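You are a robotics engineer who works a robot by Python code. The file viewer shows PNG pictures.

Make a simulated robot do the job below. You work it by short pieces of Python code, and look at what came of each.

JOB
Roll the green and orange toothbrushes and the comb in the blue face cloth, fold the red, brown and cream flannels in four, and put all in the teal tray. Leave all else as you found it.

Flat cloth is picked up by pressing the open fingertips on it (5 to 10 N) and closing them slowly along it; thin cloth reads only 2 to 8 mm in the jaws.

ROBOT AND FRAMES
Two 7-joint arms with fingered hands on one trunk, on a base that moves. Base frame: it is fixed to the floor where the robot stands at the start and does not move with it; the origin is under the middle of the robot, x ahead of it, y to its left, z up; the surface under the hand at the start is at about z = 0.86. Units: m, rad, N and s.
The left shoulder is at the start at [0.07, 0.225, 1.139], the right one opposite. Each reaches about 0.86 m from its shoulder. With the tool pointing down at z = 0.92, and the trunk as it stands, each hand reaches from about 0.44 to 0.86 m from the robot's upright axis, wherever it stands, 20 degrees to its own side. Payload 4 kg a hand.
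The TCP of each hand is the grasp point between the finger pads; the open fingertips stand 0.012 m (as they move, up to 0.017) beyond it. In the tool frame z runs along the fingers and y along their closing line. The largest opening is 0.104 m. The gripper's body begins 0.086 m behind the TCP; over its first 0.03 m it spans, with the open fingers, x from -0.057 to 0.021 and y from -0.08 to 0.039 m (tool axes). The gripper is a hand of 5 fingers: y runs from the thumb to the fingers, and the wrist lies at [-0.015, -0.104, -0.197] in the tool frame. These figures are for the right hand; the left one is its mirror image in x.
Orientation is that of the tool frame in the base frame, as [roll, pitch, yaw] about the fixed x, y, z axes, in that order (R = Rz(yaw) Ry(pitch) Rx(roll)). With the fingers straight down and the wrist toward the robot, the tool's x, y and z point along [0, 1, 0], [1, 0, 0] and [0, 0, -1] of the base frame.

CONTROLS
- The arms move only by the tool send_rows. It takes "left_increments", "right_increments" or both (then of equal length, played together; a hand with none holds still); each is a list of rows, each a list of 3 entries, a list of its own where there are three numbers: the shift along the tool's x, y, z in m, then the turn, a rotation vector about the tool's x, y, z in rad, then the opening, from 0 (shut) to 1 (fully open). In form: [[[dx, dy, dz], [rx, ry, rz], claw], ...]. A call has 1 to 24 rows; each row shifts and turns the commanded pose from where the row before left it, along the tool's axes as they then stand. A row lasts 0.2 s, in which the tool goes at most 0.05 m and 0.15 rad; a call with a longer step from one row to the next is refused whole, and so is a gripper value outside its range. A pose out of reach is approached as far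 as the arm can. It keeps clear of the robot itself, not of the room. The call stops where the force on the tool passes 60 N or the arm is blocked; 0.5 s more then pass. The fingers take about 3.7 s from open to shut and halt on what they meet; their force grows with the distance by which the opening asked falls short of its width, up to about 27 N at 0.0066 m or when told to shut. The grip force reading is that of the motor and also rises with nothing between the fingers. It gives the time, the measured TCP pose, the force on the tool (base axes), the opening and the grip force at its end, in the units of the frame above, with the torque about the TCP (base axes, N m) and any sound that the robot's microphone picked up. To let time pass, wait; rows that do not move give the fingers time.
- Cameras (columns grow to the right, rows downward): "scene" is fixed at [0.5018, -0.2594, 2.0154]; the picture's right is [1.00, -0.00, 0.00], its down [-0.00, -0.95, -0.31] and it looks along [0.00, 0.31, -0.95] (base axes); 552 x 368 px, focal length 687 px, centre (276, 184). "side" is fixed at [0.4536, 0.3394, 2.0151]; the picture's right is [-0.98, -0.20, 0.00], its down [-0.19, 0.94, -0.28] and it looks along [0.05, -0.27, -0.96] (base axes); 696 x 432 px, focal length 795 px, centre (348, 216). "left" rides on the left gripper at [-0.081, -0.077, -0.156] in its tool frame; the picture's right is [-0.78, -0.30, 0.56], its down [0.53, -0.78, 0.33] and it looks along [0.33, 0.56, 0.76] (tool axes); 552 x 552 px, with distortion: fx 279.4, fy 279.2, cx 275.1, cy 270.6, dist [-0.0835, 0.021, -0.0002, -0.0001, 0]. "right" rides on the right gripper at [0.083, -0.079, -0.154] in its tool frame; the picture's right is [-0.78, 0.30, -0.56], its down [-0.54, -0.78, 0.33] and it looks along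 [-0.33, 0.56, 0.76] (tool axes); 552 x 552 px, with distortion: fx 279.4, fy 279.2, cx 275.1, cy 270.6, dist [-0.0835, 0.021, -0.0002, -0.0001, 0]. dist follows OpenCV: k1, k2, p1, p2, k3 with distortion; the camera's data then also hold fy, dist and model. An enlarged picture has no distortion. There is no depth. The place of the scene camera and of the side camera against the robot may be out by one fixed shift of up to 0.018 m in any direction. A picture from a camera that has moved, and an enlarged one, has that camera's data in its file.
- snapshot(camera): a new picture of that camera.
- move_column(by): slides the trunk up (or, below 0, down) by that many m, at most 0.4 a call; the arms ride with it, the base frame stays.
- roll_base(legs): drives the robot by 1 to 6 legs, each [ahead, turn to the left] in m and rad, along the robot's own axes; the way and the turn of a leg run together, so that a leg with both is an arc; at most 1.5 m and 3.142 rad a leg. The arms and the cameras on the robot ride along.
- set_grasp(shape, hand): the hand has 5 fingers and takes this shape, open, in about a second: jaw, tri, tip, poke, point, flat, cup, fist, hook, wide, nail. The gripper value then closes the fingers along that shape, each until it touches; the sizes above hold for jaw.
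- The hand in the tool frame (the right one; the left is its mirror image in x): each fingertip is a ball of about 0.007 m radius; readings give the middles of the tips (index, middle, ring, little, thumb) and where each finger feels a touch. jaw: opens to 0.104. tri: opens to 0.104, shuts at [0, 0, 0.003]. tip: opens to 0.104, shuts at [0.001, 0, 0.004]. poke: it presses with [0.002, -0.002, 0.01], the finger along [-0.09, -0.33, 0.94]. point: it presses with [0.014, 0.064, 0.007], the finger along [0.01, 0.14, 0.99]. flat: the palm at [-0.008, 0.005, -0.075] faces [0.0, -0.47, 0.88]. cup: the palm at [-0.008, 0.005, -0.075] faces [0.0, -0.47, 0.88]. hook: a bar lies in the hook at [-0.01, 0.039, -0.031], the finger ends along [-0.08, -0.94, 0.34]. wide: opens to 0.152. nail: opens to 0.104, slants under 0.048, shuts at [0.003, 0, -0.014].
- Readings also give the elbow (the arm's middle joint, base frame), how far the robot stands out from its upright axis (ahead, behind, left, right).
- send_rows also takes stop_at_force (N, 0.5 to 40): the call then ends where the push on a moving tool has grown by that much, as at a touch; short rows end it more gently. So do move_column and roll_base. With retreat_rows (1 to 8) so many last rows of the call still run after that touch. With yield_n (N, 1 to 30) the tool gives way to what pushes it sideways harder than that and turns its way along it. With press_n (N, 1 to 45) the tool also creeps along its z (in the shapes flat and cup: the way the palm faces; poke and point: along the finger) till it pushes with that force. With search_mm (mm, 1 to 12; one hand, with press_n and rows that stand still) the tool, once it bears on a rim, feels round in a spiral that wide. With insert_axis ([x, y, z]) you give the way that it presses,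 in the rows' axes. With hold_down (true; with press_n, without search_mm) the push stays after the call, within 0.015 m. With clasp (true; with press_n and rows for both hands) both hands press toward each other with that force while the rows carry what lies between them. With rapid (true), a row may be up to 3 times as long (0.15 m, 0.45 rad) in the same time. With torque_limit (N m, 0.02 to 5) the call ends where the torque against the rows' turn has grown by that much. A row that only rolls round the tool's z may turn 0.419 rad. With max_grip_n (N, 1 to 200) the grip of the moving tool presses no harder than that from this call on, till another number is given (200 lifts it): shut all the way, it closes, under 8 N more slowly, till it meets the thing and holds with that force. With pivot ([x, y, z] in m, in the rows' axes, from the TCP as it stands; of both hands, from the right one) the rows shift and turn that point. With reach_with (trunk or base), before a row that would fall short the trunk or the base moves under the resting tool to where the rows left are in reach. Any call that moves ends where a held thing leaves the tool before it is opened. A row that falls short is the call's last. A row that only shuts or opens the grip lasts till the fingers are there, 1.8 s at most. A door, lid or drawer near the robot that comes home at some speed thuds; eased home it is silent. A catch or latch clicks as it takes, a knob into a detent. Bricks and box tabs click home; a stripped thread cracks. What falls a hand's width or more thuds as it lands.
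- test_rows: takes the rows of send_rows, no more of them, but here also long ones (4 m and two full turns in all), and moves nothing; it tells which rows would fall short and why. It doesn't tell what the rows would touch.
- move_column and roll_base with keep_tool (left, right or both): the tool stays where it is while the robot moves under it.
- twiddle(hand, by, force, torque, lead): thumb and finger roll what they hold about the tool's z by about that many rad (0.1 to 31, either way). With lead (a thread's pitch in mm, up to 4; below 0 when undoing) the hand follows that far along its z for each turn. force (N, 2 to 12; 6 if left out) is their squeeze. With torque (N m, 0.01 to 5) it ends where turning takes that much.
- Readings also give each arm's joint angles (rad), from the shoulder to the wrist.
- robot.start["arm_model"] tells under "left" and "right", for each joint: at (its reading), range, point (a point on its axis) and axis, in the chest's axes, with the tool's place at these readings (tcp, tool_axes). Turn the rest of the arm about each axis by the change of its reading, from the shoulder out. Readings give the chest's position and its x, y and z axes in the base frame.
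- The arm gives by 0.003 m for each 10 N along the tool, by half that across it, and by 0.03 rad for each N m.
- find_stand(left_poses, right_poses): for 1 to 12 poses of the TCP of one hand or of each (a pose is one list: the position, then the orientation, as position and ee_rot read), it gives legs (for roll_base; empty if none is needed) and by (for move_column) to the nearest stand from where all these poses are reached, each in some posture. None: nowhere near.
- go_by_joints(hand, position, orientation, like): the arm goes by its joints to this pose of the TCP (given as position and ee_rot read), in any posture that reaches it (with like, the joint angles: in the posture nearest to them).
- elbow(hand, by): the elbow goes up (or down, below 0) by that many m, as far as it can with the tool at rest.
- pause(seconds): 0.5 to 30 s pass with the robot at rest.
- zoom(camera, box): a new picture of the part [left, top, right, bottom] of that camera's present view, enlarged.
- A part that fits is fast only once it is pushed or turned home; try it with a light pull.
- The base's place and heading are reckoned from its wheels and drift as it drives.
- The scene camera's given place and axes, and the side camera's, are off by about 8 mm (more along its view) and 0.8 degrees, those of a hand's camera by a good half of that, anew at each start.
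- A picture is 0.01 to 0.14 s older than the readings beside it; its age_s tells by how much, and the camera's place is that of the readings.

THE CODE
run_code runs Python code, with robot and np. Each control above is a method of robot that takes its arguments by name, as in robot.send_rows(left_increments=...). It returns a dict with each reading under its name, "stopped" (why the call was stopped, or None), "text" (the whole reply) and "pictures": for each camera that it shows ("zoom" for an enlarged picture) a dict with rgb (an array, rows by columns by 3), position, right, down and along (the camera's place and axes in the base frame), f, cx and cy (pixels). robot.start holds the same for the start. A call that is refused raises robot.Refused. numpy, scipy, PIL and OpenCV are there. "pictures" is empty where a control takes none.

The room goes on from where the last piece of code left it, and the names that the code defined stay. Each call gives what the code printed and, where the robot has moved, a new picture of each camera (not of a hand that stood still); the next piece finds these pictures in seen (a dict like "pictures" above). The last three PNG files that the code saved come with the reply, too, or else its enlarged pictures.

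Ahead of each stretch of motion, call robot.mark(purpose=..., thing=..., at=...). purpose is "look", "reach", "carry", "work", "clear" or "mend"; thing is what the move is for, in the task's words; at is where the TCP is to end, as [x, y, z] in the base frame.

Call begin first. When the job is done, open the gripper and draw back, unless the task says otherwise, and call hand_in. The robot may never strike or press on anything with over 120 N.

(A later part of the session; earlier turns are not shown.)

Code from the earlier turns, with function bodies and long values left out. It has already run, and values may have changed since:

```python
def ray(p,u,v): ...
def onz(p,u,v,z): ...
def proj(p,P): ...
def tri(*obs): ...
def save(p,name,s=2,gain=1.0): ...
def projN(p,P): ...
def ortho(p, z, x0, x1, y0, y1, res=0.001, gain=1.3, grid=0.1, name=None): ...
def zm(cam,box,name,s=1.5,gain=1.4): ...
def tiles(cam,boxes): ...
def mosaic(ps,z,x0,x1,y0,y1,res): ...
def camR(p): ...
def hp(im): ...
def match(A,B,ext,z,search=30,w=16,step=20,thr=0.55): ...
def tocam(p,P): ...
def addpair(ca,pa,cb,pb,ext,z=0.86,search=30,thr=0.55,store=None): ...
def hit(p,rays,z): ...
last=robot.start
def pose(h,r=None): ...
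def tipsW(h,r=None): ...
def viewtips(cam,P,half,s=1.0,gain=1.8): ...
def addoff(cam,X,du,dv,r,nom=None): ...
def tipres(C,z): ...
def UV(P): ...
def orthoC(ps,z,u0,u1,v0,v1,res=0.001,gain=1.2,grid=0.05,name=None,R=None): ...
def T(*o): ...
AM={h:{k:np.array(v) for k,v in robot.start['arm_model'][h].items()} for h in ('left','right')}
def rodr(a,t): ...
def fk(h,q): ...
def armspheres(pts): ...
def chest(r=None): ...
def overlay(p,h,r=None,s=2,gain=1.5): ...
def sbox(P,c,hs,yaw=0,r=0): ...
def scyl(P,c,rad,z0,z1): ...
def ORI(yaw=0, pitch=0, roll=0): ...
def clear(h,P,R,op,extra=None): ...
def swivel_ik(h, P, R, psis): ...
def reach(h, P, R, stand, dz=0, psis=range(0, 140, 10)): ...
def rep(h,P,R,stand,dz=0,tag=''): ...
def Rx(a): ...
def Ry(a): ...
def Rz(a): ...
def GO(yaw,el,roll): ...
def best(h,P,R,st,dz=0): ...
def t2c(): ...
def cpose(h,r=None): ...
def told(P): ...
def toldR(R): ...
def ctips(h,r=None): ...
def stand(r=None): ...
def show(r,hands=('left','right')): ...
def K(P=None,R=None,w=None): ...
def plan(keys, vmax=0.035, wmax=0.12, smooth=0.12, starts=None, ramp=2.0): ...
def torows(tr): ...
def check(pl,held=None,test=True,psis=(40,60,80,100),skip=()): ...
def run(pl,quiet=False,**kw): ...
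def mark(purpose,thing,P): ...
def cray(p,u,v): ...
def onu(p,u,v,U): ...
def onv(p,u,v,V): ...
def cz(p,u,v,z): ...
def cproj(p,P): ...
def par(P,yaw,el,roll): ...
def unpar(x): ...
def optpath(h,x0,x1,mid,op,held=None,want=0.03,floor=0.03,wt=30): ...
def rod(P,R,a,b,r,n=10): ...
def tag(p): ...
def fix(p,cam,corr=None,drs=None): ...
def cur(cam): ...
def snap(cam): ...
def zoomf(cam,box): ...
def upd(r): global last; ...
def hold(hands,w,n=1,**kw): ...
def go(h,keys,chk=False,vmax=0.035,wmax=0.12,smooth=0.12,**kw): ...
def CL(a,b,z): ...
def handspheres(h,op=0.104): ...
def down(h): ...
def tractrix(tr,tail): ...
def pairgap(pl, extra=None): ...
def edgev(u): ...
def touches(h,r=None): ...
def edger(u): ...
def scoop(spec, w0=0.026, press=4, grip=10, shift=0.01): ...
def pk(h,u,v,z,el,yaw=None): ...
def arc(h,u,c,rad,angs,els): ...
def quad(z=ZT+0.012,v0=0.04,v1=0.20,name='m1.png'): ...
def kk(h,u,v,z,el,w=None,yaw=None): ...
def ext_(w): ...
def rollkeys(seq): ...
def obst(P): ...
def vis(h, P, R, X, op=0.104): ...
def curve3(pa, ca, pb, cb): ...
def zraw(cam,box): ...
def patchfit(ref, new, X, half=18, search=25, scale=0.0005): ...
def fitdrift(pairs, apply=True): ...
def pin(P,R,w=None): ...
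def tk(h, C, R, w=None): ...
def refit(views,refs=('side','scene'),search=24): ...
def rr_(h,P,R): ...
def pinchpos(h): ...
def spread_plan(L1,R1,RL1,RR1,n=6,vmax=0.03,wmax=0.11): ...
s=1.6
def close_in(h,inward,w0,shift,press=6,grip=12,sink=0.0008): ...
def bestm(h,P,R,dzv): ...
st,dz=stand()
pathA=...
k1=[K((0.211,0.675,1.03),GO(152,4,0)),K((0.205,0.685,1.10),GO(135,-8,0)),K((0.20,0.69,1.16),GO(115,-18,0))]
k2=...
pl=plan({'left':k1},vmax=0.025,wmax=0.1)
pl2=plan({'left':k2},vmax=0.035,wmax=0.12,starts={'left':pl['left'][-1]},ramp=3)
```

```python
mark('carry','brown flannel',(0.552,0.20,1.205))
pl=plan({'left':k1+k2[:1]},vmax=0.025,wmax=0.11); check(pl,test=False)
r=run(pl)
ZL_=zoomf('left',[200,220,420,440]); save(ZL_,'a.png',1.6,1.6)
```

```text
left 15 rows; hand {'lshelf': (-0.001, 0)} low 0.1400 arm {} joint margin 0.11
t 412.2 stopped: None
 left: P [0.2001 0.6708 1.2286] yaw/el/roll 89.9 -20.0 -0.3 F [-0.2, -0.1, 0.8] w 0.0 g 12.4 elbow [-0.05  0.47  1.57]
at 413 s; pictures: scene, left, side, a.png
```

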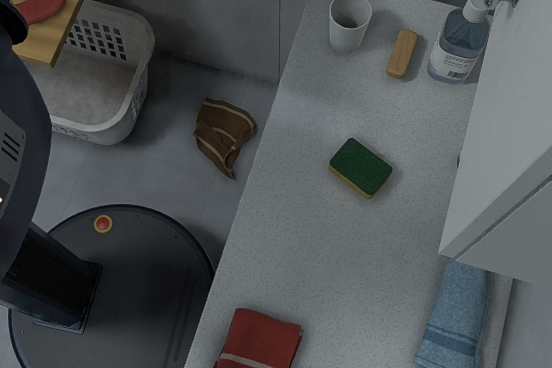

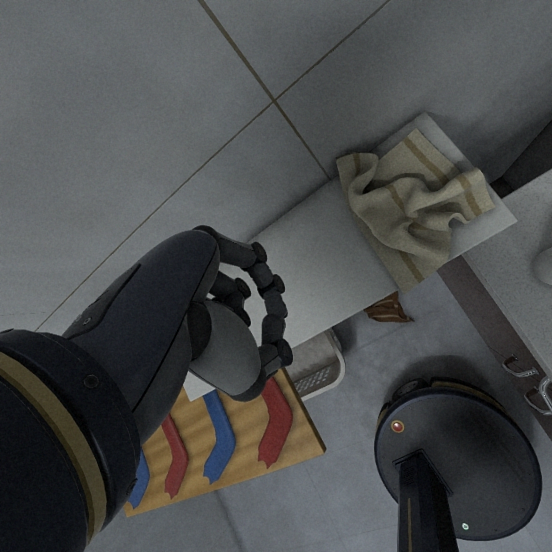

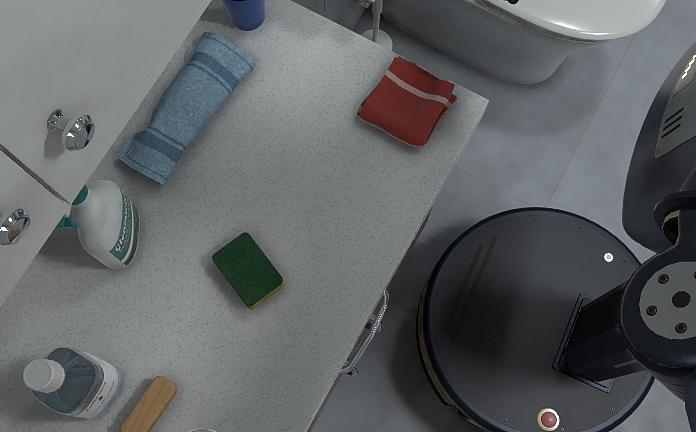

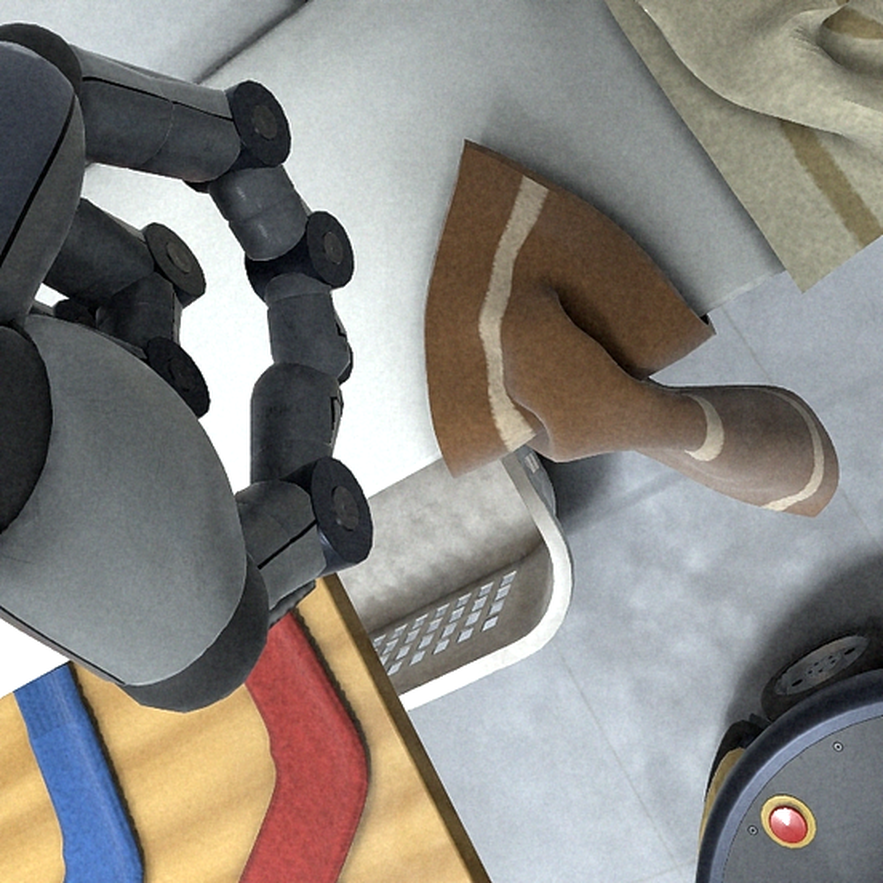

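```python
FS=zoomf('scene',[150,70,300,200]); save(FS,'a.png',1.6,1.9)
FL=zoomf('left',[290,230,500,440]); save(FL,'b.png',1.6,1.9)
SC=zoomf('scene',[0,0,330,368]); save(SC,'c.png',2,1.7)
print(FS['rgb'].shape,SC['rgb'].shape)
full=zoomf('scene',[0,0,552,368])
for p in [(225,135),(207,98),(256,125),(234,179),(195,140)]: print(p,cz(full,*p,0.01))
```

```text
(368, 552, 3) (368, 552, 3)
(225, 135) [0.1719 0.6261 0.01  ]
(207, 98) [0.0774 0.7297 0.01  ]
(256, 125) [0.2543 0.6866 0.01  ]
(234, 179) [0.2437 0.4966 0.01  ]
(195, 140) [0.0878 0.5829 0.01  ]
at 414 s; pictures: a.png, b.png, c.png
```

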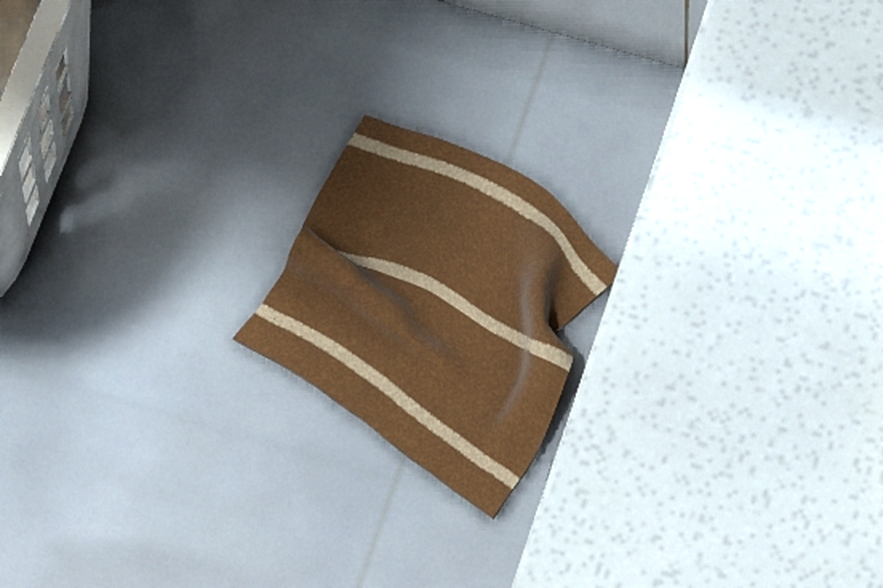

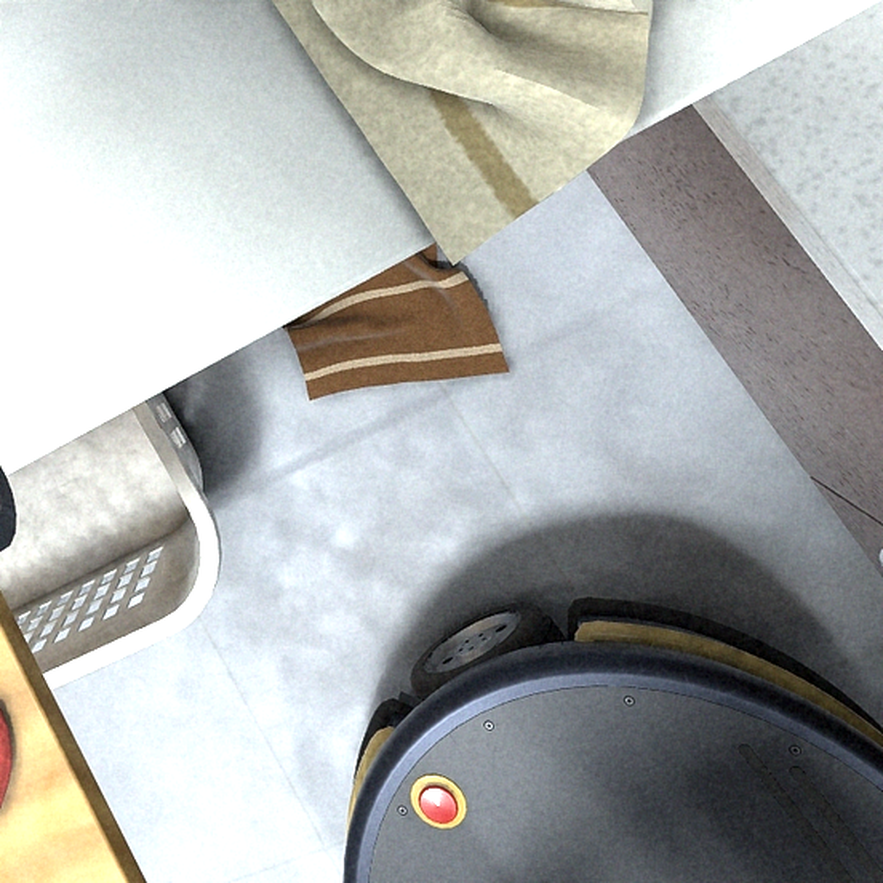

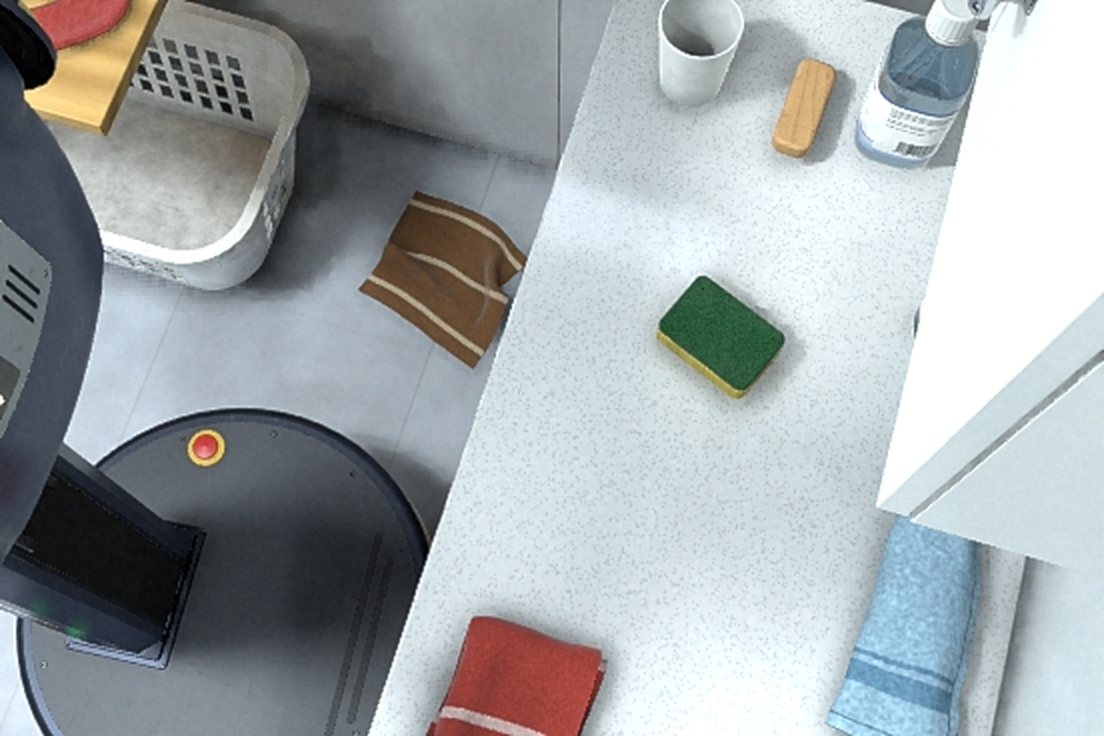

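```python
print('near-left corner',T((FS,234/s,338/s),(FL,309/s,400/s)),cz(FS,234/s,338/s,0.004),cz(FL,309/s,400/s,0.004))
print('near-right corner',T((FS,495/s,518/s),(FL,509/s,372/s)),cz(FS,495/s,518/s,0.004),cz(FL,509/s,372/s,0.004))
print('far-left',cz(FS,364/s,116/s,0.004),'far-right',cz(FS,617/s,268/s,0.004))
print('mid stripe end',T((FS,571/s,361/s),(FL,465/s,278/s)))
print('basket rim corner',T((SC,222/2,252/2),(FL,212/s,580/s)))
print('table corner',cz(SC,107/2,125/2,0.758))
print('cabinet foot',cz(FL,588/s,172/s,0.0),cz(FL,860/s,545/s,0.0))
for z in (0.1,0.15,0.2): print('base rim',z,cz(SC,250/2,408/2,z),cz(SC,428/2,550/2,z),cz(SC,16/2,640/2,z))
print('estop',T((SC,206/2,446/2),(FL,437/s,803/s)))
FA=zoomf('left',[0,0,552,552]); save(FA,'a.png',1.8,1.8)
FD=zoomf('side',[300,100,696,432]); save(FD,'b.png',1.6,1.6)
```

```text
near-left corner (array([0.0452, 0.5555, 0.0055]), [0.0006, 0.0006]) [0.0442 0.5559 0.004 ] [0.0455 0.5555 0.004 ]
near-right corner (array([0.2565, 0.4842, 0.0047]), [0.0002, 0.0002]) [0.2562 0.4844 0.004 ] [0.2567 0.4842 0.004 ]
far-left [0.0759 0.7409 0.004 ] far-right [0.2808 0.6825 0.004 ]
mid stripe end (array([0.2743, 0.5984, 0.029 ]), [0.0005, 0.0005])
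basket rim corner (array([-0.0837,  0.4631,  0.2766]), [0.0031, 0.0031])
table corner [-0.0632  0.4006  0.758 ]
cabinet foot [0.4449 0.6367 0.    ] [0.4462 0.1898 0.    ]
base rim 0.1 [-0.0191  0.3054  0.1   ] [0.2921 0.1845 0.1   ] [-0.207  -0.0975  0.1   ]
base rim 0.15 [-0.0039  0.2946  0.15  ] [0.2991 0.1769 0.15  ] [-0.1869 -0.0976  0.15  ]
base rim 0.2 [0.0113 0.2839 0.2   ] [0.3062 0.1694 0.2   ] [-0.1667 -0.0978  0.2   ]
estop (array([-0.0038,  0.2044,  0.2673]), [0.0008, 0.0008])
at 414 s; pictures: a.png, b.png
```

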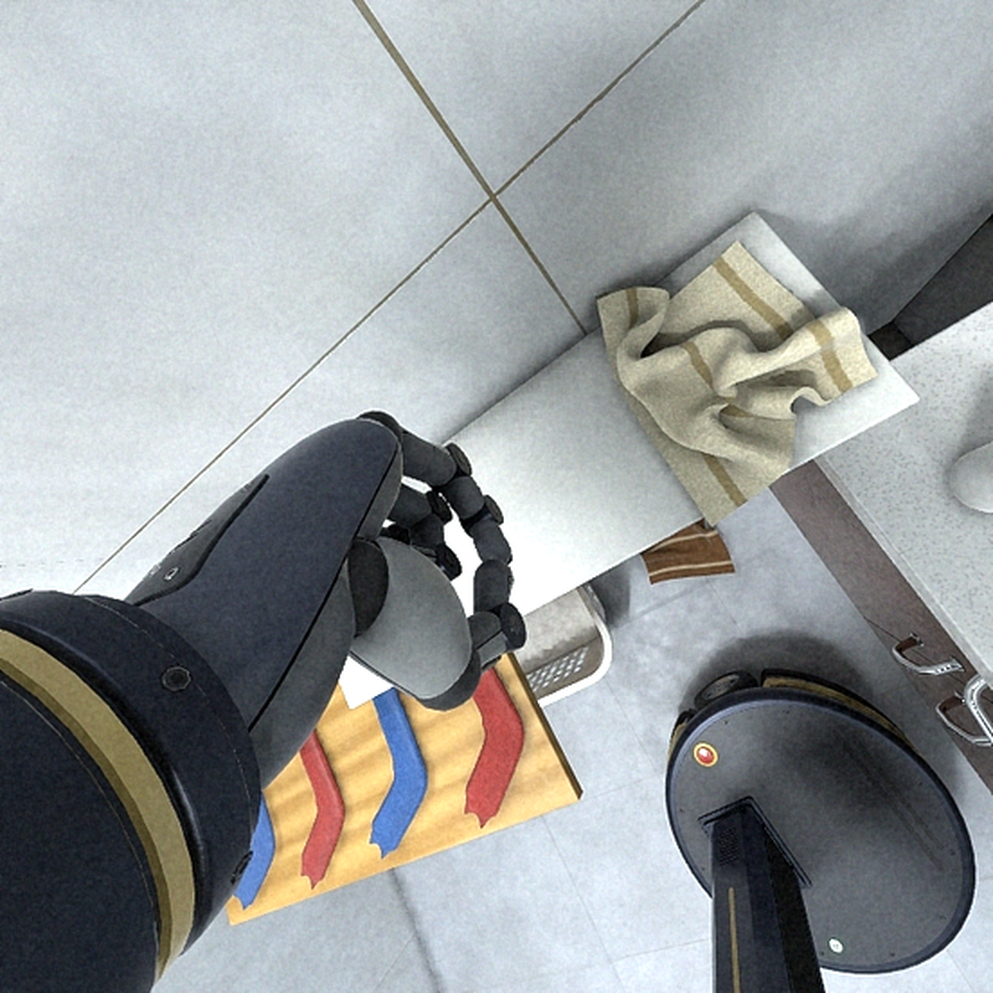

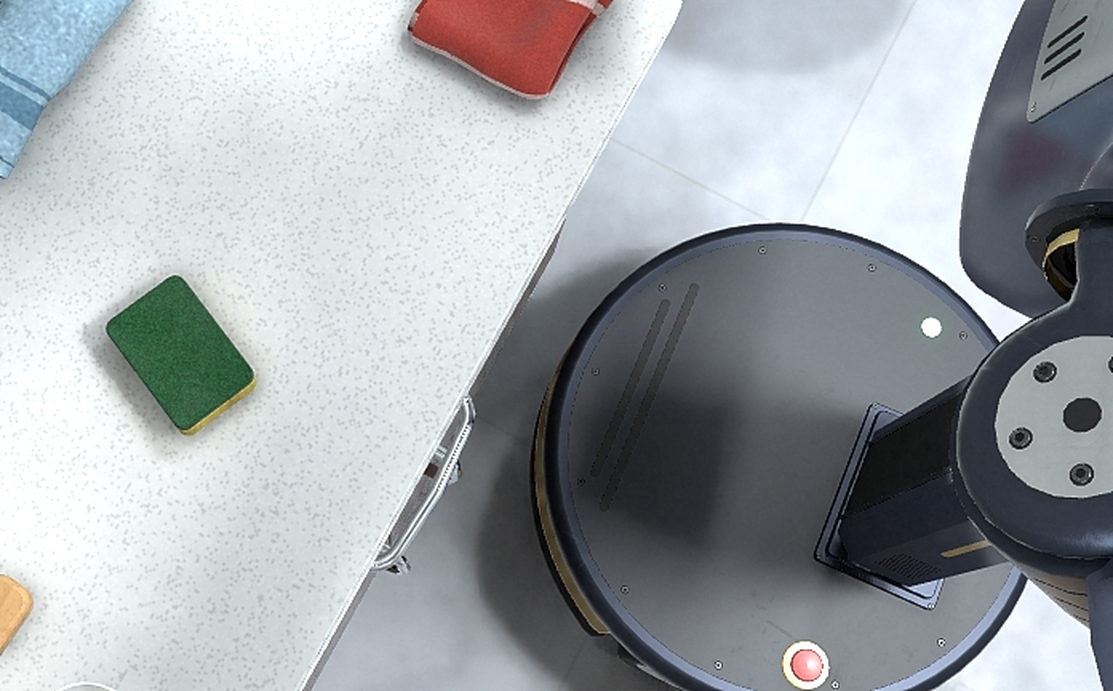

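```python
_obst2=obst
def obst(P):
    d=_obst2(P)
    d['table']=sbox(P,(-0.46,0.60,0.745),(0.403,0.25,0.018))
    d['basket']=sbox(P,(-0.33,0.63,0.14),(0.275,0.20,0.145))
    d['vanity']=sbox(P,(0.65,0.30,0.42),(0.25,0.40,0.42))
    d['handles']=sbox(P,(0.41,0.26,0.62),(0.04,0.16,0.22))
    d['floor']=P[...,2]
    d['base']=np.maximum(np.hypot(P[...,0]-0.092,P[...,1]-0.02)-0.285,P[...,2]-0.27)
    return d
Rf=GO(71,6,0); Pf=np.array([0.07,0.56,0.0])
for z in (-0.33,-0.38,-0.43,-0.5):
    sol,d=reach('left',Pf,Rf,st,z,range(0,140,20))
    print(z,round(d,3),[(x[0],round(float(x[2]),2),x[4].round(2).tolist()) for x in sol])
print(last['left_joint angles'],last['right_joint angles'])
```

```text
-0.33 0.666 []
-0.38 0.62 [(0, 0.47, [0.12, 0.29, 0.43]), (20, 0.44, [0.09, 0.28, 0.43]), (40, 0.44, [0.06, 0.27, 0.44]), (60, 0.38, [0.04, 0.28, 0.45]), (80, -0.2, [0.02, 0.3, 0.46]), (100, -0.0, [0.0, 0.32, 0.47]), (120, -0.1, [-0.0, 0.35, 0.48])]
-0.43 0.574 [(0, 0.32, [0.15, 0.24, 0.38]), (20, 0.27, [0.1, 0.22, 0.38]), (40, 0.27, [0.05, 0.22, 0.39]), (60, 0.33, [0.01, 0.23, 0.41]), (80, -0.03, [-0.03, 0.26, 0.43]), (100, 0.46, [-0.05, 0.3, 0.45]), (120, 0.41, [-0.06, 0.34, 0.47])]
-0.5 0.511 [(0, 0.22, [0.17, 0.21, 0.31]), (20, 0.14, [0.11, 0.18, 0.32]), (40, 0.14, [0.04, 0.17, 0.33]), (60, 0.21, [-0.02, 0.19, 0.36]), (80, 0.34, [-0.07, 0.23, 0.39]), (100, 0.28, [-0.1, 0.28, 0.42]), (120, 0.19, [-0.11, 0.34, 0.45])]
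[0.822, 2.424, -1.292, 1.937, 1.73, -1.011, 1.124] [0.855, 1.393, -1.787, 2.236, -0.225, -0.499, 2.171]
at 414 s; pictures: none, as the robot has not moved
```

```python
RF=zoomf('right',[0,0,552,552]); save(RF,'a.png',1.8,1.7)
SD=zoomf('side',[330,0,696,200]); save(SD,'b.png',1.6,1.3)
print(SD['rgb'].shape)
for psi in (0,40,80,100):
  for z in (-0.40,-0.45,-0.5):
    for yaw in (55,71,90):
        sol,d=reach('left',Pf,GO(yaw,6,0),st,z,[psi])
        if sol: print(psi,z,yaw,sol[0][1].round(2),round(sol[0][2],2),sol[0][3])
print(AM['left']['range'])
```

```text
(432, 696, 3)
0 -0.4 55 [-0.06  0.09  2.11  0.7   1.04 -0.84 -1.97] 0.46 2
0 -0.4 71 [ 0.   -0.    2.05  0.84  1.12 -0.63 -1.78] 0.4 1
0 -0.4 90 [ 0.03 -0.09  1.92  0.93  1.16 -0.32 -1.46] 0.31 1
0 -0.45 55 [ 0.02 -0.03  2.11  1.08  0.89 -0.97 -1.73] 0.37 1
0 -0.45 71 [ 0.06 -0.11  2.06  1.17  0.91 -0.75 -1.5 ] 0.29 1
0 -0.45 90 [ 0.07 -0.2   1.93  1.24  0.75 -0.44 -1.03] 0.2 1
0 -0.5 55 [ 0.06 -0.1   2.11  1.34  0.81 -1.09 -1.57] 0.3 1
0 -0.5 71 [ 0.1  -0.18  2.06  1.42  0.78 -0.86 -1.32] 0.22 1
0 -0.5 90 [ 0.1  -0.27  1.94  1.49  0.56 -0.57 -0.82] 0.13 1
40 -0.4 55 [-0.28  0.04  1.46  0.7   1.63 -0.6  -1.89] 0.45 1
40 -0.4 71 [-0.27 -0.05  1.4   0.84  1.67 -0.35 -1.67] 0.36 1
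40 -0.4 90 [-0.27 -0.09  1.26  0.93  0.39 -0.03 -0.07] 0.31 1
40 -0.45 55 [-0.32 -0.1   1.47  1.08  1.34 -0.64 -1.51] 0.3 1
40 -0.45 71 [-0.31 -0.17  1.41  1.17  1.18 -0.4  -1.14] 0.23 1
40 -0.45 90 [-0.32 -0.21  1.26  1.24  0.14 -0.22  0.19] 0.19 1
40 -0.5 55 [-0.35 -0.19  1.48  1.34  1.16 -0.72 -1.26] 0.21 1
40 -0.5 71 [-0.34 -0.26  1.42  1.42  0.92 -0.5  -0.83] 0.14 1
40 -0.5 90 [-0.37 -0.29  1.27  1.49  0.14 -0.38  0.2 ] 0.11 1
80 -0.4 55 [-0.49  0.14  0.82  0.7   2.51 -0.39 -2.13] 0.36 4
80 -0.4 71 [-0.5   0.08  0.76  0.84 -3.08 -0.14 -2.59] -0.21 4
80 -0.4 90 [-0.51  0.08  0.63  0.93 -1.17 -0.3   2.12] 0.48 1
80 -0.45 55 [-0.63  0.03  0.85  1.08  2.01 -0.28 -1.59] 0.44 1
80 -0.45 71 [-0.64 -0.    0.78  1.17  0.5  -0.04  0.13] 0.4 1
80 -0.45 90 [-0.64  0.02  0.65  1.24 -0.71 -0.38  1.66] 0.42 1
80 -0.5 55 [-0.74 -0.03  0.87  1.34  1.52 -0.29 -1.06] 0.37 1
80 -0.5 71 [-0.74 -0.06  0.8   1.42  0.3  -0.18  0.36] 0.34 1
80 -0.5 90 [-0.75 -0.03  0.67  1.49 -0.47 -0.47  1.41] 0.37 1
100 -0.4 55 [-0.56  0.23  0.51  0.7   3.14 -0.35 -2.46] -0.28 4
100 -0.4 71 [-0.58  0.19  0.45  0.84 -2.09 -0.23  3.01] -0.01 6
100 -0.4 90 [-0.58  0.22  0.32  0.93 -1.05 -0.44  2.32] 0.57 0
100 -0.45 55 [-0.74  0.17  0.56  1.08  2.96 -0.16 -2.26] -0.1 4
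100 -0.45 71 [-0.75  0.15  0.49  1.17 -1.24 -0.18  2.16] 0.4 0
100 -0.45 90 [-0.74  0.19  0.37  1.24 -0.76 -0.52  2.01] 0.41 0
100 -0.5 55 [-0.88  0.12  0.6   1.34  2.07 -0.07 -1.34] 0.27 0
100 -0.5 71 [-0.88  0.11  0.54  1.42 -0.62 -0.23  1.56] 0.28 0
100 -0.5 90 [-0.87  0.17  0.42  1.49 -0.58 -0.6   1.83] 0.29 0
[[-1.1519  2.9671]
 [-0.4014  2.5656]
 [-2.5656  2.5656]
 [ 0.0349  2.5133]
 [-2.8623  2.8623]
 [-2.0071  2.0071]
 [-3.002   3.002 ]]
at 414 s; pictures: a.png, b.png
```

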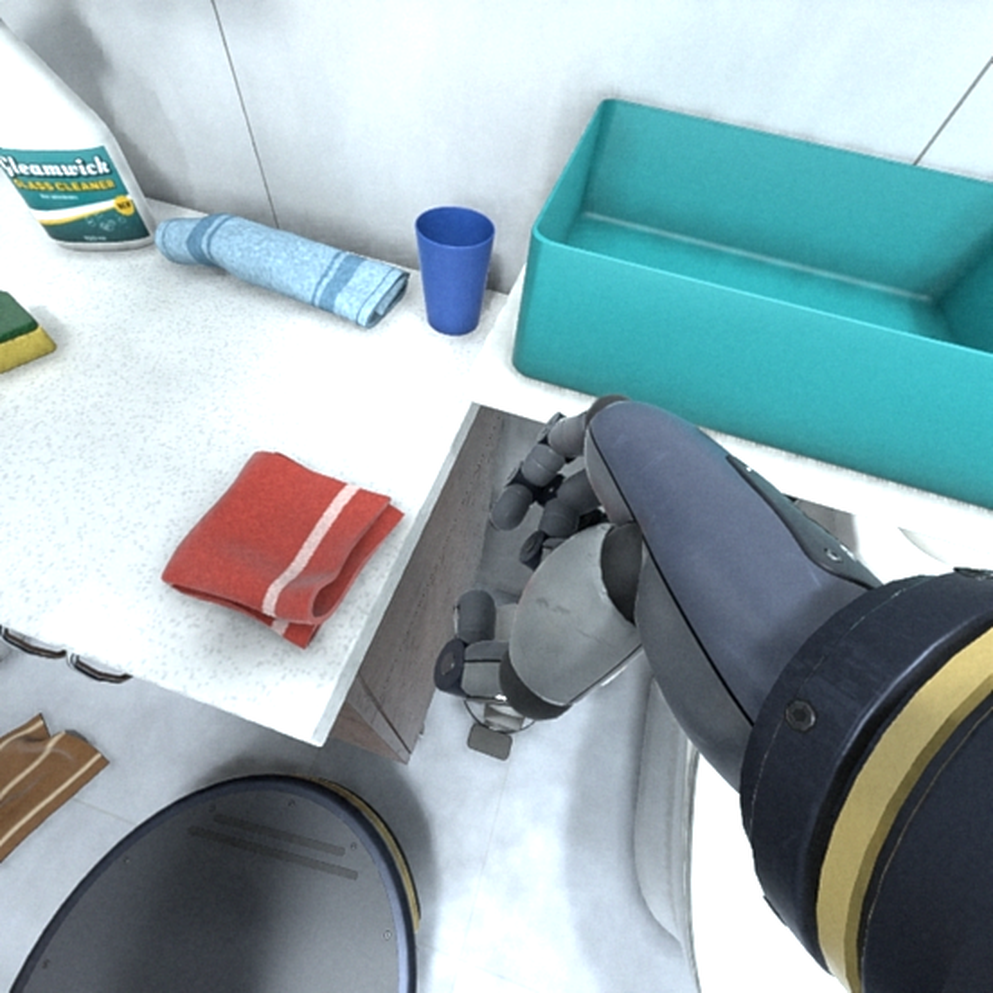

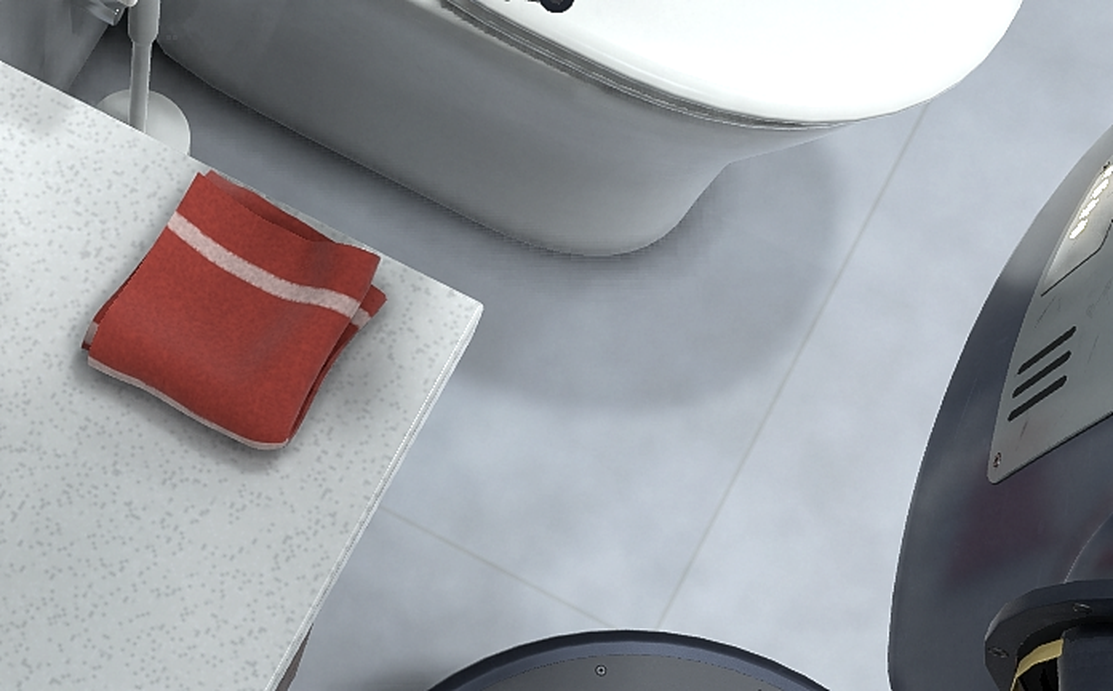

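```python
for z in (0.40,0.45): print('lid',z,[cz(SD,x/s,y/s,z).round(3).tolist() for x,y in [(450,0),(700,110),(850,120),(1020,10)]], cz(RF,692/1.8,850/1.8,z).round(3))
print('toilet foot',[cz(SD,x/s,y/s,0).round(3).tolist() for x,y in [(170,55),(580,255)]], cz(RF,638/1.8,850/1.8,0).round(3))
print('pedal',cz(RF,488/1.8,745/1.8,0.02),'cab foot',cz(RF,406/1.8,762/1.8,0.0))
print('brush',cz(SD,145/s,120/s,0.1))
P,R=cpose('right'); hs=handspheres('right',0.028); C=hs[:,:3]@R.T+P
print('hand box',(C-hs[:,3:]).min(0),(C+hs[:,3:]).max(0))
print(last['right_elbow'])
```

```text
lid 0.4 [[0.56, -0.536, 0.4], [0.357, -0.545, 0.4], [0.258, -0.591, 0.4], [0.185, -0.738, 0.4]] [ 0.447 -0.536  0.4  ]
lid 0.45 [[0.553, -0.505, 0.45], [0.357, -0.514, 0.45], [0.26, -0.559, 0.45], [0.189, -0.7, 0.45]] [ 0.444 -0.514  0.45 ]
toilet foot [[0.816, -0.604, 0.0], [0.395, -0.608, 0.0]] [ 0.44  -0.604  0.   ]
pedal [ 0.5246 -0.2488  0.02  ] cab foot [ 0.4416 -0.0894  0.    ]
brush [ 0.7804 -0.4843  0.1   ]
hand box [ 0.3327 -0.3253  1.0056] [ 0.5358 -0.1604  1.206 ]
[0.097, -0.57, 1.346]
at 414 s; pictures: none, as the robot has not moved
```

```python
kd=[K((0.19,0.585,1.16),GO(80,-15,0),0.04),K((0.165,0.535,1.03),GO(70,-8,0),0.04),K((0.12,0.53,0.89),GO(63,0,0),0.04),K((0.085,0.545,0.77),GO(60,6,0),0.04)]
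pl=plan({'left':kd},vmax=0.04,wmax=0.12); check(pl,psis=(20,40,60,80))
pl_=plan({'left':kd+[K((0.07,0.56,0.667),GO(60,6,0))]},vmax=0.04,wmax=0.12); print(robot.test_rows(left_increments=torows(pl_['left']))['text'][:500])
```

```text
left 16 rows; hand {} low -0.0859 arm {} joint margin 0.11
  test: left hand would fall short: row 12, 13, 14, 15, 16 (row 12: joint 3, 7 at its end (1 is at the shoulder); short by 0.032 m and 0.035 rad; another posture of the arm reaches the last pose; with reach_with the robot looks for a place from which the rows are in reach)
left fingertips at the last pose, as now bent (base frame): [[0.253, 0.491, 0.784], [0.234, 0.493, 0.823], [0.221, 0.502, 0.83], [0.211, 0.51, 0.836], [0.242, 0.485, 0.785]]
left hand would fall short: row 11, 12, 13, 14, 15, 16, 17 (row 11: joint 3, 7 at its end (1 is at the shoulder); short by 0.012 m and 0.017 rad; another posture of the arm reaches the last pose; with reach_with the robot looks for a place from which the rows are in reach)
left fingertips at the last pose, as now bent (base frame): [[0.243, 0.509, 0.681], [0.224, 0.511, 0.72], [0.211, 0.521, 0.727], [0.202, 0.528, 0.733], [0.233, 0.504, 0.682]]
at 414 s; pictures: scene, side
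```

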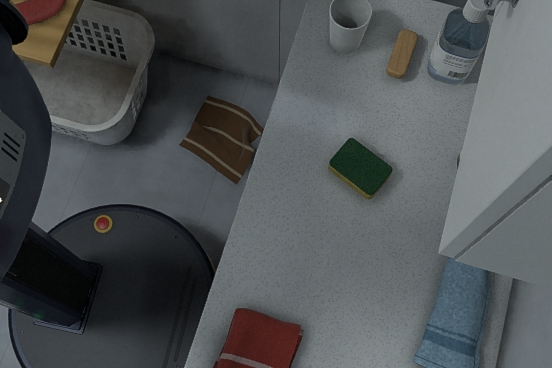

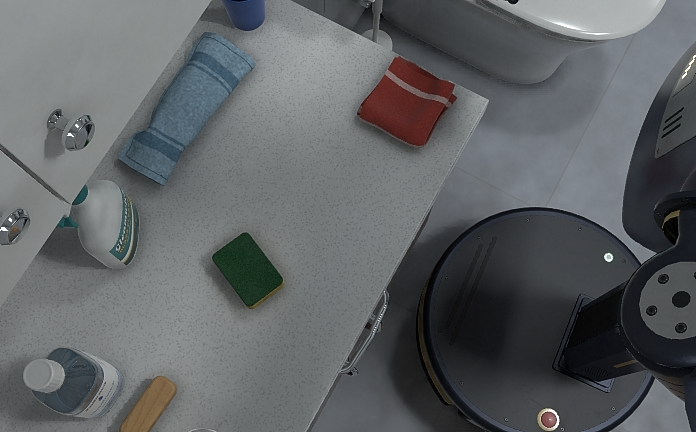

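```python
P,R=cpose('left')
for nm,Pp,Rr_ in [('now',P,R)]+[(str(i),k[0],k[1]) for i,k in enumerate(kd)]+[('floor',np.array([0.07,0.56,0.667]),GO(60,6,0)),('floor71',np.array([0.07,0.56,0.667]),GO(71,6,0)),('floor90',np.array([0.07,0.56,0.667]),GO(90,6,0))]:
    sol,d=reach('left',Pp,Rr_,st,dz,range(0,260,20))
    print(nm,round(d,2),' '.join(f"{x[0]}:{x[2]:.2f}(j{x[3]+1})" for x in sol))
sol,d=reach('left',P,R,st,dz,range(100,170,10)); print([(x[0],x[1].round(2).tolist()) for x in sol])
```

```text
now 0.4 0:-0.40(j6) 20:-0.34(j6) 40:-0.16(j6) 60:0.08(j6) 80:0.28(j2) 100:0.23(j2) 120:0.16(j2) 140:0.08(j2) 160:0.00(j2) 180:-0.21(j5) 200:0.24(j1) 220:0.55(j1) 240:0.58(j4)
0 0.29 0:-0.33(j6) 20:-0.25(j6) 40:-0.06(j6) 60:0.19(j4) 80:0.05(j2) 100:0.08(j2) 120:0.08(j2) 140:0.06(j2) 160:0.02(j2) 180:-0.03(j2) 200:0.19(j4) 220:0.19(j4) 240:0.19(j4)
1 0.27 0:0.12(j4) 20:0.12(j4) 40:0.12(j4) 60:0.12(j4) 80:-0.01(j1) 100:-0.11(j2) 120:0.09(j2) 140:0.12(j4) 160:0.12(j4) 180:0.04(j7) 200:0.09(j7) 220:0.12(j4) 240:0.12(j4)
2 0.38 0:0.05(j2) 20:0.00(j2) 40:0.04(j2) 60:0.16(j2) 80:0.17(j1) 100:-0.01(j1) 120:-0.15(j1) 140:-0.26(j1) 160:-0.34(j1) 180:-0.36(j1) 200:-0.02(j7) 220:-0.48(j3) 240:-0.47(j3)
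3 0.5 0:0.21(j2) 20:0.13(j2) 40:0.12(j2) 60:0.19(j2) 80:0.32(j2) 100:0.25(j1) 120:0.16(j1) 140:0.11(j1) 160:0.14(j1) 180:0.17(j7) 200:-0.02(j7) 220:-0.05(j7) 240:0.12(j3)
floor 0.61 0:0.45(j2) 20:0.40(j2) 40:0.39(j2) 60:0.43(j2) 80:0.30(j5) 100:-0.05(j5) 120:-0.01(j7) 140:-0.12(j7) 160:-0.12(j7) 180:-0.10(j7) 200:-0.00(j7) 220:0.12(j7) 240:0.26(j7)
floor71 0.6 0:0.38(j2) 20:0.34(j2) 40:0.34(j2) 60:0.39(j2) 80:-0.22(j5) 100:0.07(j7) 120:0.19(j7) 140:0.15(j7) 160:0.04(j7) 180:-0.09(j7) 200:-0.04(j7) 220:0.12(j7) 240:0.29(j7)
floor90 0.59 0:0.30(j2) 20:0.27(j2) 40:0.29(j2) 60:0.36(j2) 80:0.47(j2) 100:0.56(j1) 120:0.52(j7) 140:0.33(j7) 160:0.14(j7) 180:-0.06(j7) 200:-0.01(j7) 220:0.19(j7) 240:0.14(j3)
[(100, [1.26, 2.34, -1.35, 1.94, 1.5, -1.36, 1.14]), (110, [1.07, 2.37, -1.32, 1.94, 1.59, -1.21, 1.14]), (120, [0.88, 2.41, -1.3, 1.94, 1.69, -1.06, 1.13]), (130, [0.71, 2.45, -1.29, 1.94, 1.8, -0.92, 1.1]), (140, [0.53, 2.49, -1.28, 1.94, 1.94, -0.77, 1.04]), (150, [0.37, 2.53, -1.29, 1.94, 2.1, -0.64, 0.94]), (160, [0.21, 2.56, -1.3, 1.94, 2.33, -0.52, 0.78])]
at 414 s; pictures: none, as the robot has not moved
```

```python
def tpath(h,keys):
    pl=plan({h:keys},vmax=0.05,wmax=0.145,smooth=0.1,ramp=0.5); tr=pl[h]
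    if len(tr)>25: tr=[tr[i] for i in np.unique(np.linspace(0,len(tr)-1,25).round().astype(int))]
    t=robot.test_rows(**{h+'_increments':torows(tr)})['text'].split('\n')[0]
    return len(tr)-1,t[:260]
OFF=0.67
for yaw in (30,45,71,90,110):
    print('P1',yaw,tpath('left',[K((0.22,0.56,1.14),GO(80,-15,0)),K((0.25,0.48,0.98),GO(60,-8,0)),K((0.24,0.46,0.80),GO((60+yaw)/2,0,0)),K((0.07,0.56,OFF+0.06),GO(yaw,6,0)),K((0.07,0.56,OFF),GO(yaw,6,0))]))
for yaw in (30,50,71,90,120,145):
    print('P2',yaw,tpath('left',[K((0.22,0.56,1.14),GO(80,-15,0)),K((0.25,0.48,0.98),GO((80+yaw)/2,-8,0)),K((0.245,0.48,0.80),GO(yaw,0,0)),K((0.24,0.50,OFF),GO(yaw,6,0))]))
```

```text
P1 30 (17, 'left hand would fall short: row 15, 16, 17 (row 15: joint 7 at its end (1 is at the shoulder); short by 0.017 m and 0.017 rad; another posture of the arm reaches the last pose; with reach_with the robot looks for a place from which the rows are in reach)')
P1 45 (17, 'left hand would fall short: row 16, 17 (row 16: joint 7 at its end (1 is at the shoulder); short by 0.022 m and 0.017 rad; another posture of the arm reaches the last pose; with reach_with the robot looks for a place from which the rows are in reach)')
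P1 71 (17, 'every row is in reach')
P1 90 (17, 'every row is in reach')
P1 110 (17, 'every row is in reach')
P2 30 (14, 'every row is in reach')
P2 50 (14, 'every row is in reach')
P2 71 (14, 'every row is in reach')
P2 90 (14, 'every row is in reach')
P2 120 (14, 'every row is in reach')
P2 145 (15, 'every row is in reach')
at 414 s; pictures: scene, side
```

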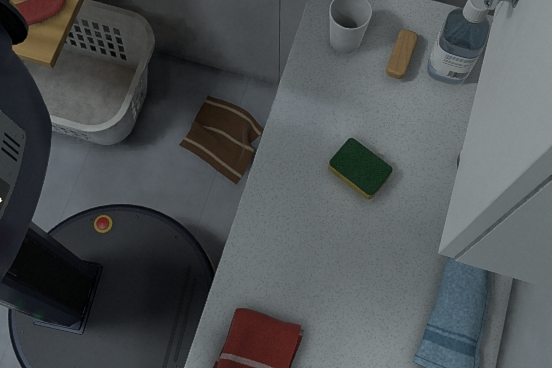

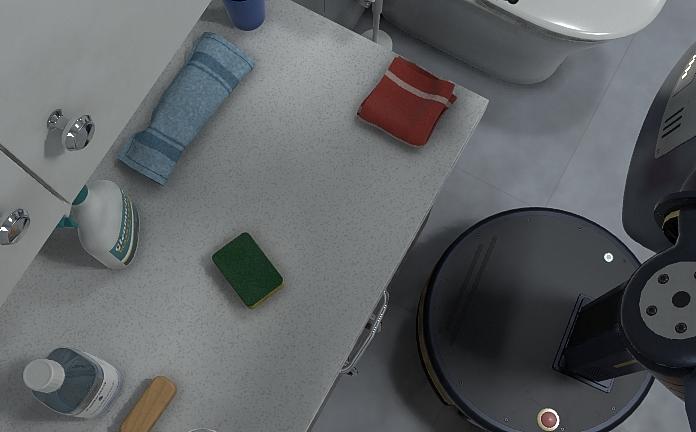

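```python
kd=[K((0.22,0.565,1.14),GO(80,-15,0),0.04),K((0.245,0.49,0.98),GO(70,-8,0),0.04),K((0.22,0.48,0.80),GO(72,0,0),0.04)]
print(tpath('left',kd+[K((0.08,0.555,OFF+0.06),GO(76,6,0)),K((0.07,0.565,OFF-0.005),GO(76,6,0))]))
pl=plan({'left':kd},vmax=0.04,wmax=0.12); check(pl,psis=(80,120,160,200,240))
```

```text
(16, 'every row is in reach')
left 15 rows; hand {} low -0.0535 arm {} joint margin 0.08
  test: every row is in reach
left fingertips at the last pose, as now bent (base frame): [[0.363, 0.391, 0.814], [0.347, 0.392, 0.854], [0.332, 0.399, 0.861], [0.322, 0.405, 0.867], [0.354, 0.383, 0.816]]
at 414 s; pictures: scene, side
```

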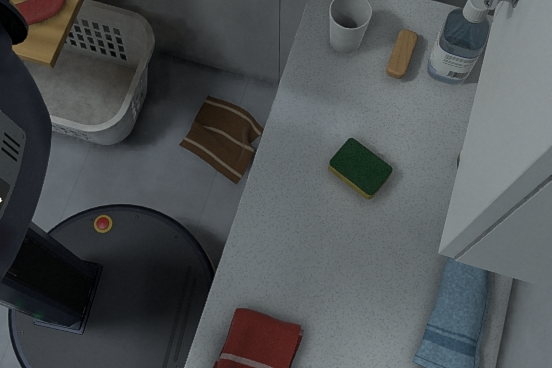

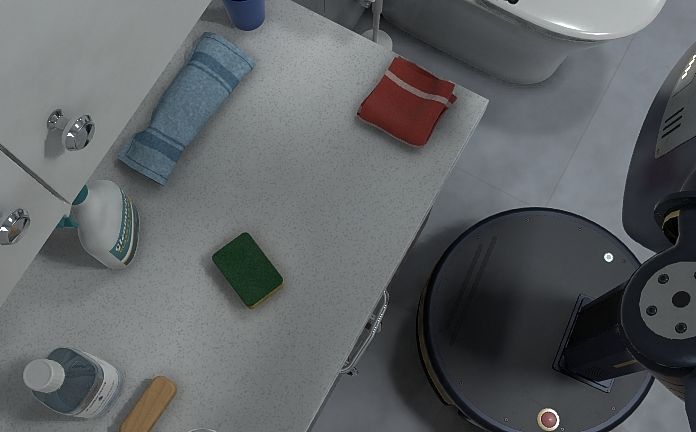

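```python
mark('mend','brown flannel',(0.07,0.565,0.0))
r=run(pl)
print(last['left_joint angles'], stand())
FB=zoomf('left',[0,0,552,552]); save(FB,'a.png',1.8,1.8)
```

```text
t 417.5 stopped: None
 left: P [0.2194 0.4782 0.7997] yaw/el/roll 72.0 -0.1 0.0 F [1.8, -0.4, 1.0] w 0.0407 g 0.0 elbow [0.17 0.55 1.26]
[0.386, 1.162, -1.923, 1.815, -0.115, -1.246, 2.932] ((np.float64(0.09167881250448505), np.float64(0.019661024016522012), np.float64(4.9205684927955335)), np.float64(0.26170000000000004))
at 418 s; pictures: scene, left, side, a.png
```

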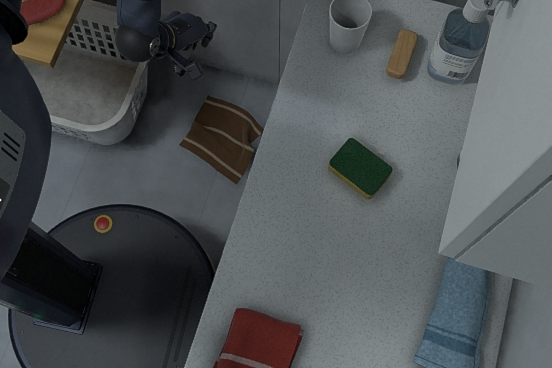

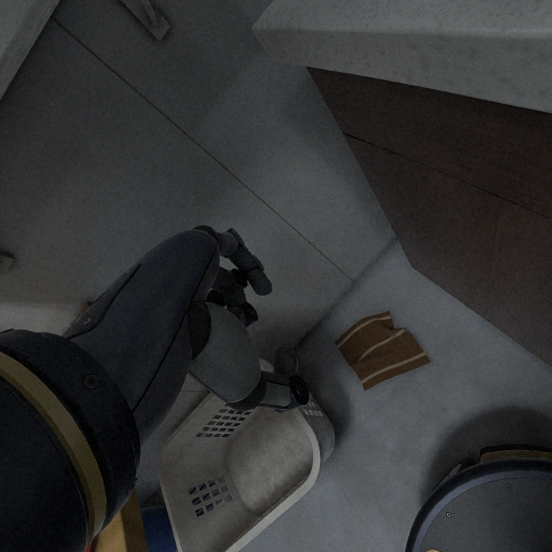

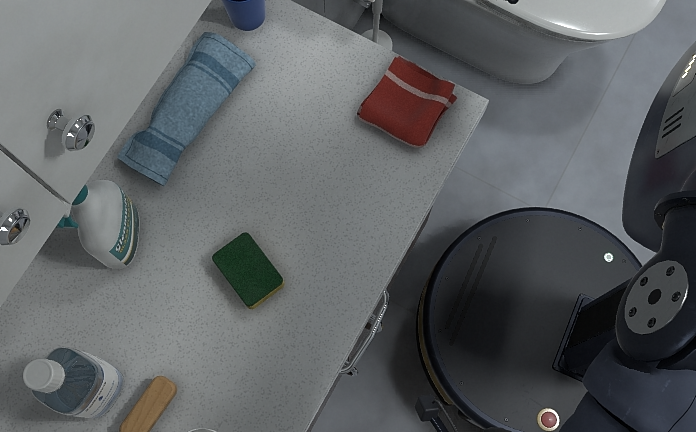

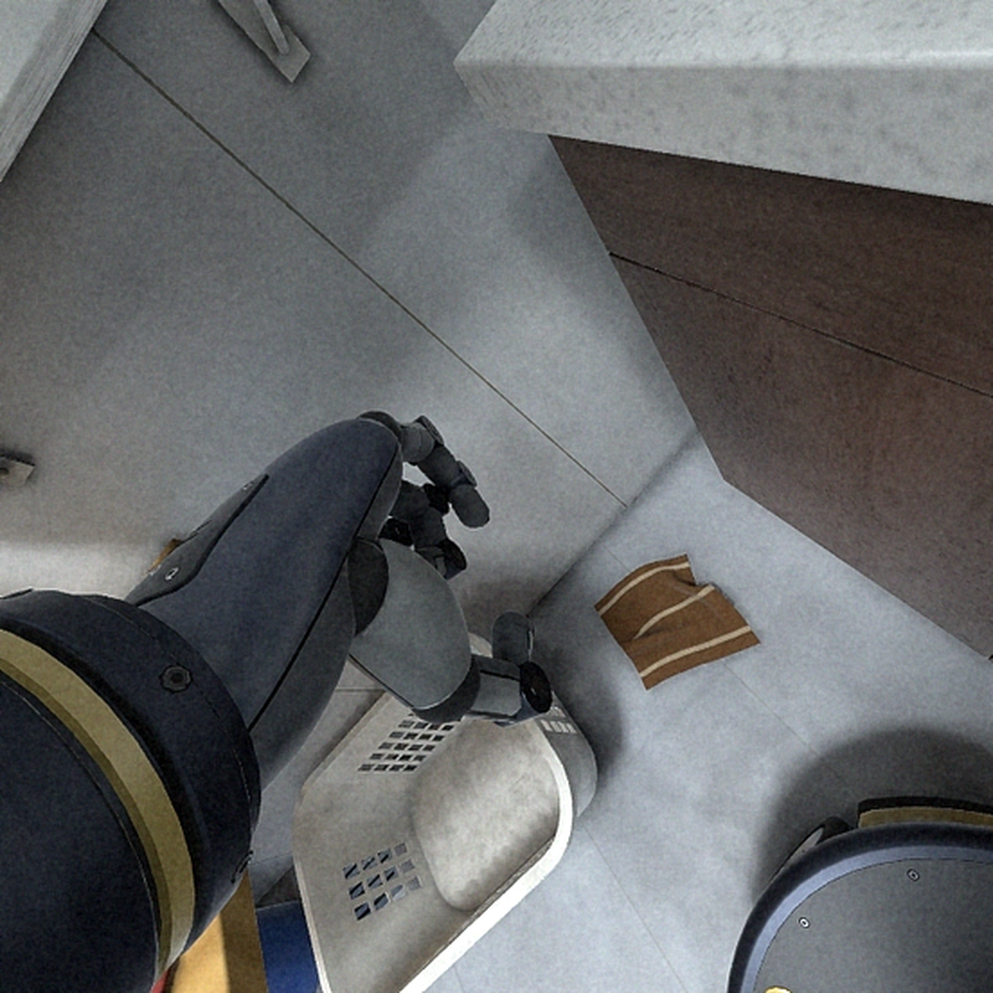

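```python
r=upd(robot.move_column(by=-0.40)); show(r,['left','right'])
RF=zoomf('right',[0,0,552,552]); save(RF,'a.png',1.6,1.9)
full=zoomf('left',[0,0,552,552]); c=cproj(full,(0.13,0.59,0.005)); print(c)
FC=zoomf('left',[c[0]-90,c[1]-90,c[0]+90,c[1]+90]); save(FC,'b.png',1.6,2.0)
```

```text
t 422.9 stopped: None
 left: P [0.2201 0.4789 0.401 ] yaw/el/roll 72.0 -0.1 0.1 F [-0.3, -0.7, 1.1] w 0.0407 g 0.0 elbow [0.16 0.55 0.86]
 right: P [ 0.4753 -0.1752  0.6006] yaw/el/roll 0.1 -0.0 30.0 F [-0.2, 0.5, -0.4] w 0.0277 g 0.1 elbow [ 0.26 -0.51  0.95]
[322.7723 346.5686]
at 423 s; pictures: scene, right, left, side, a.png, b.png
```

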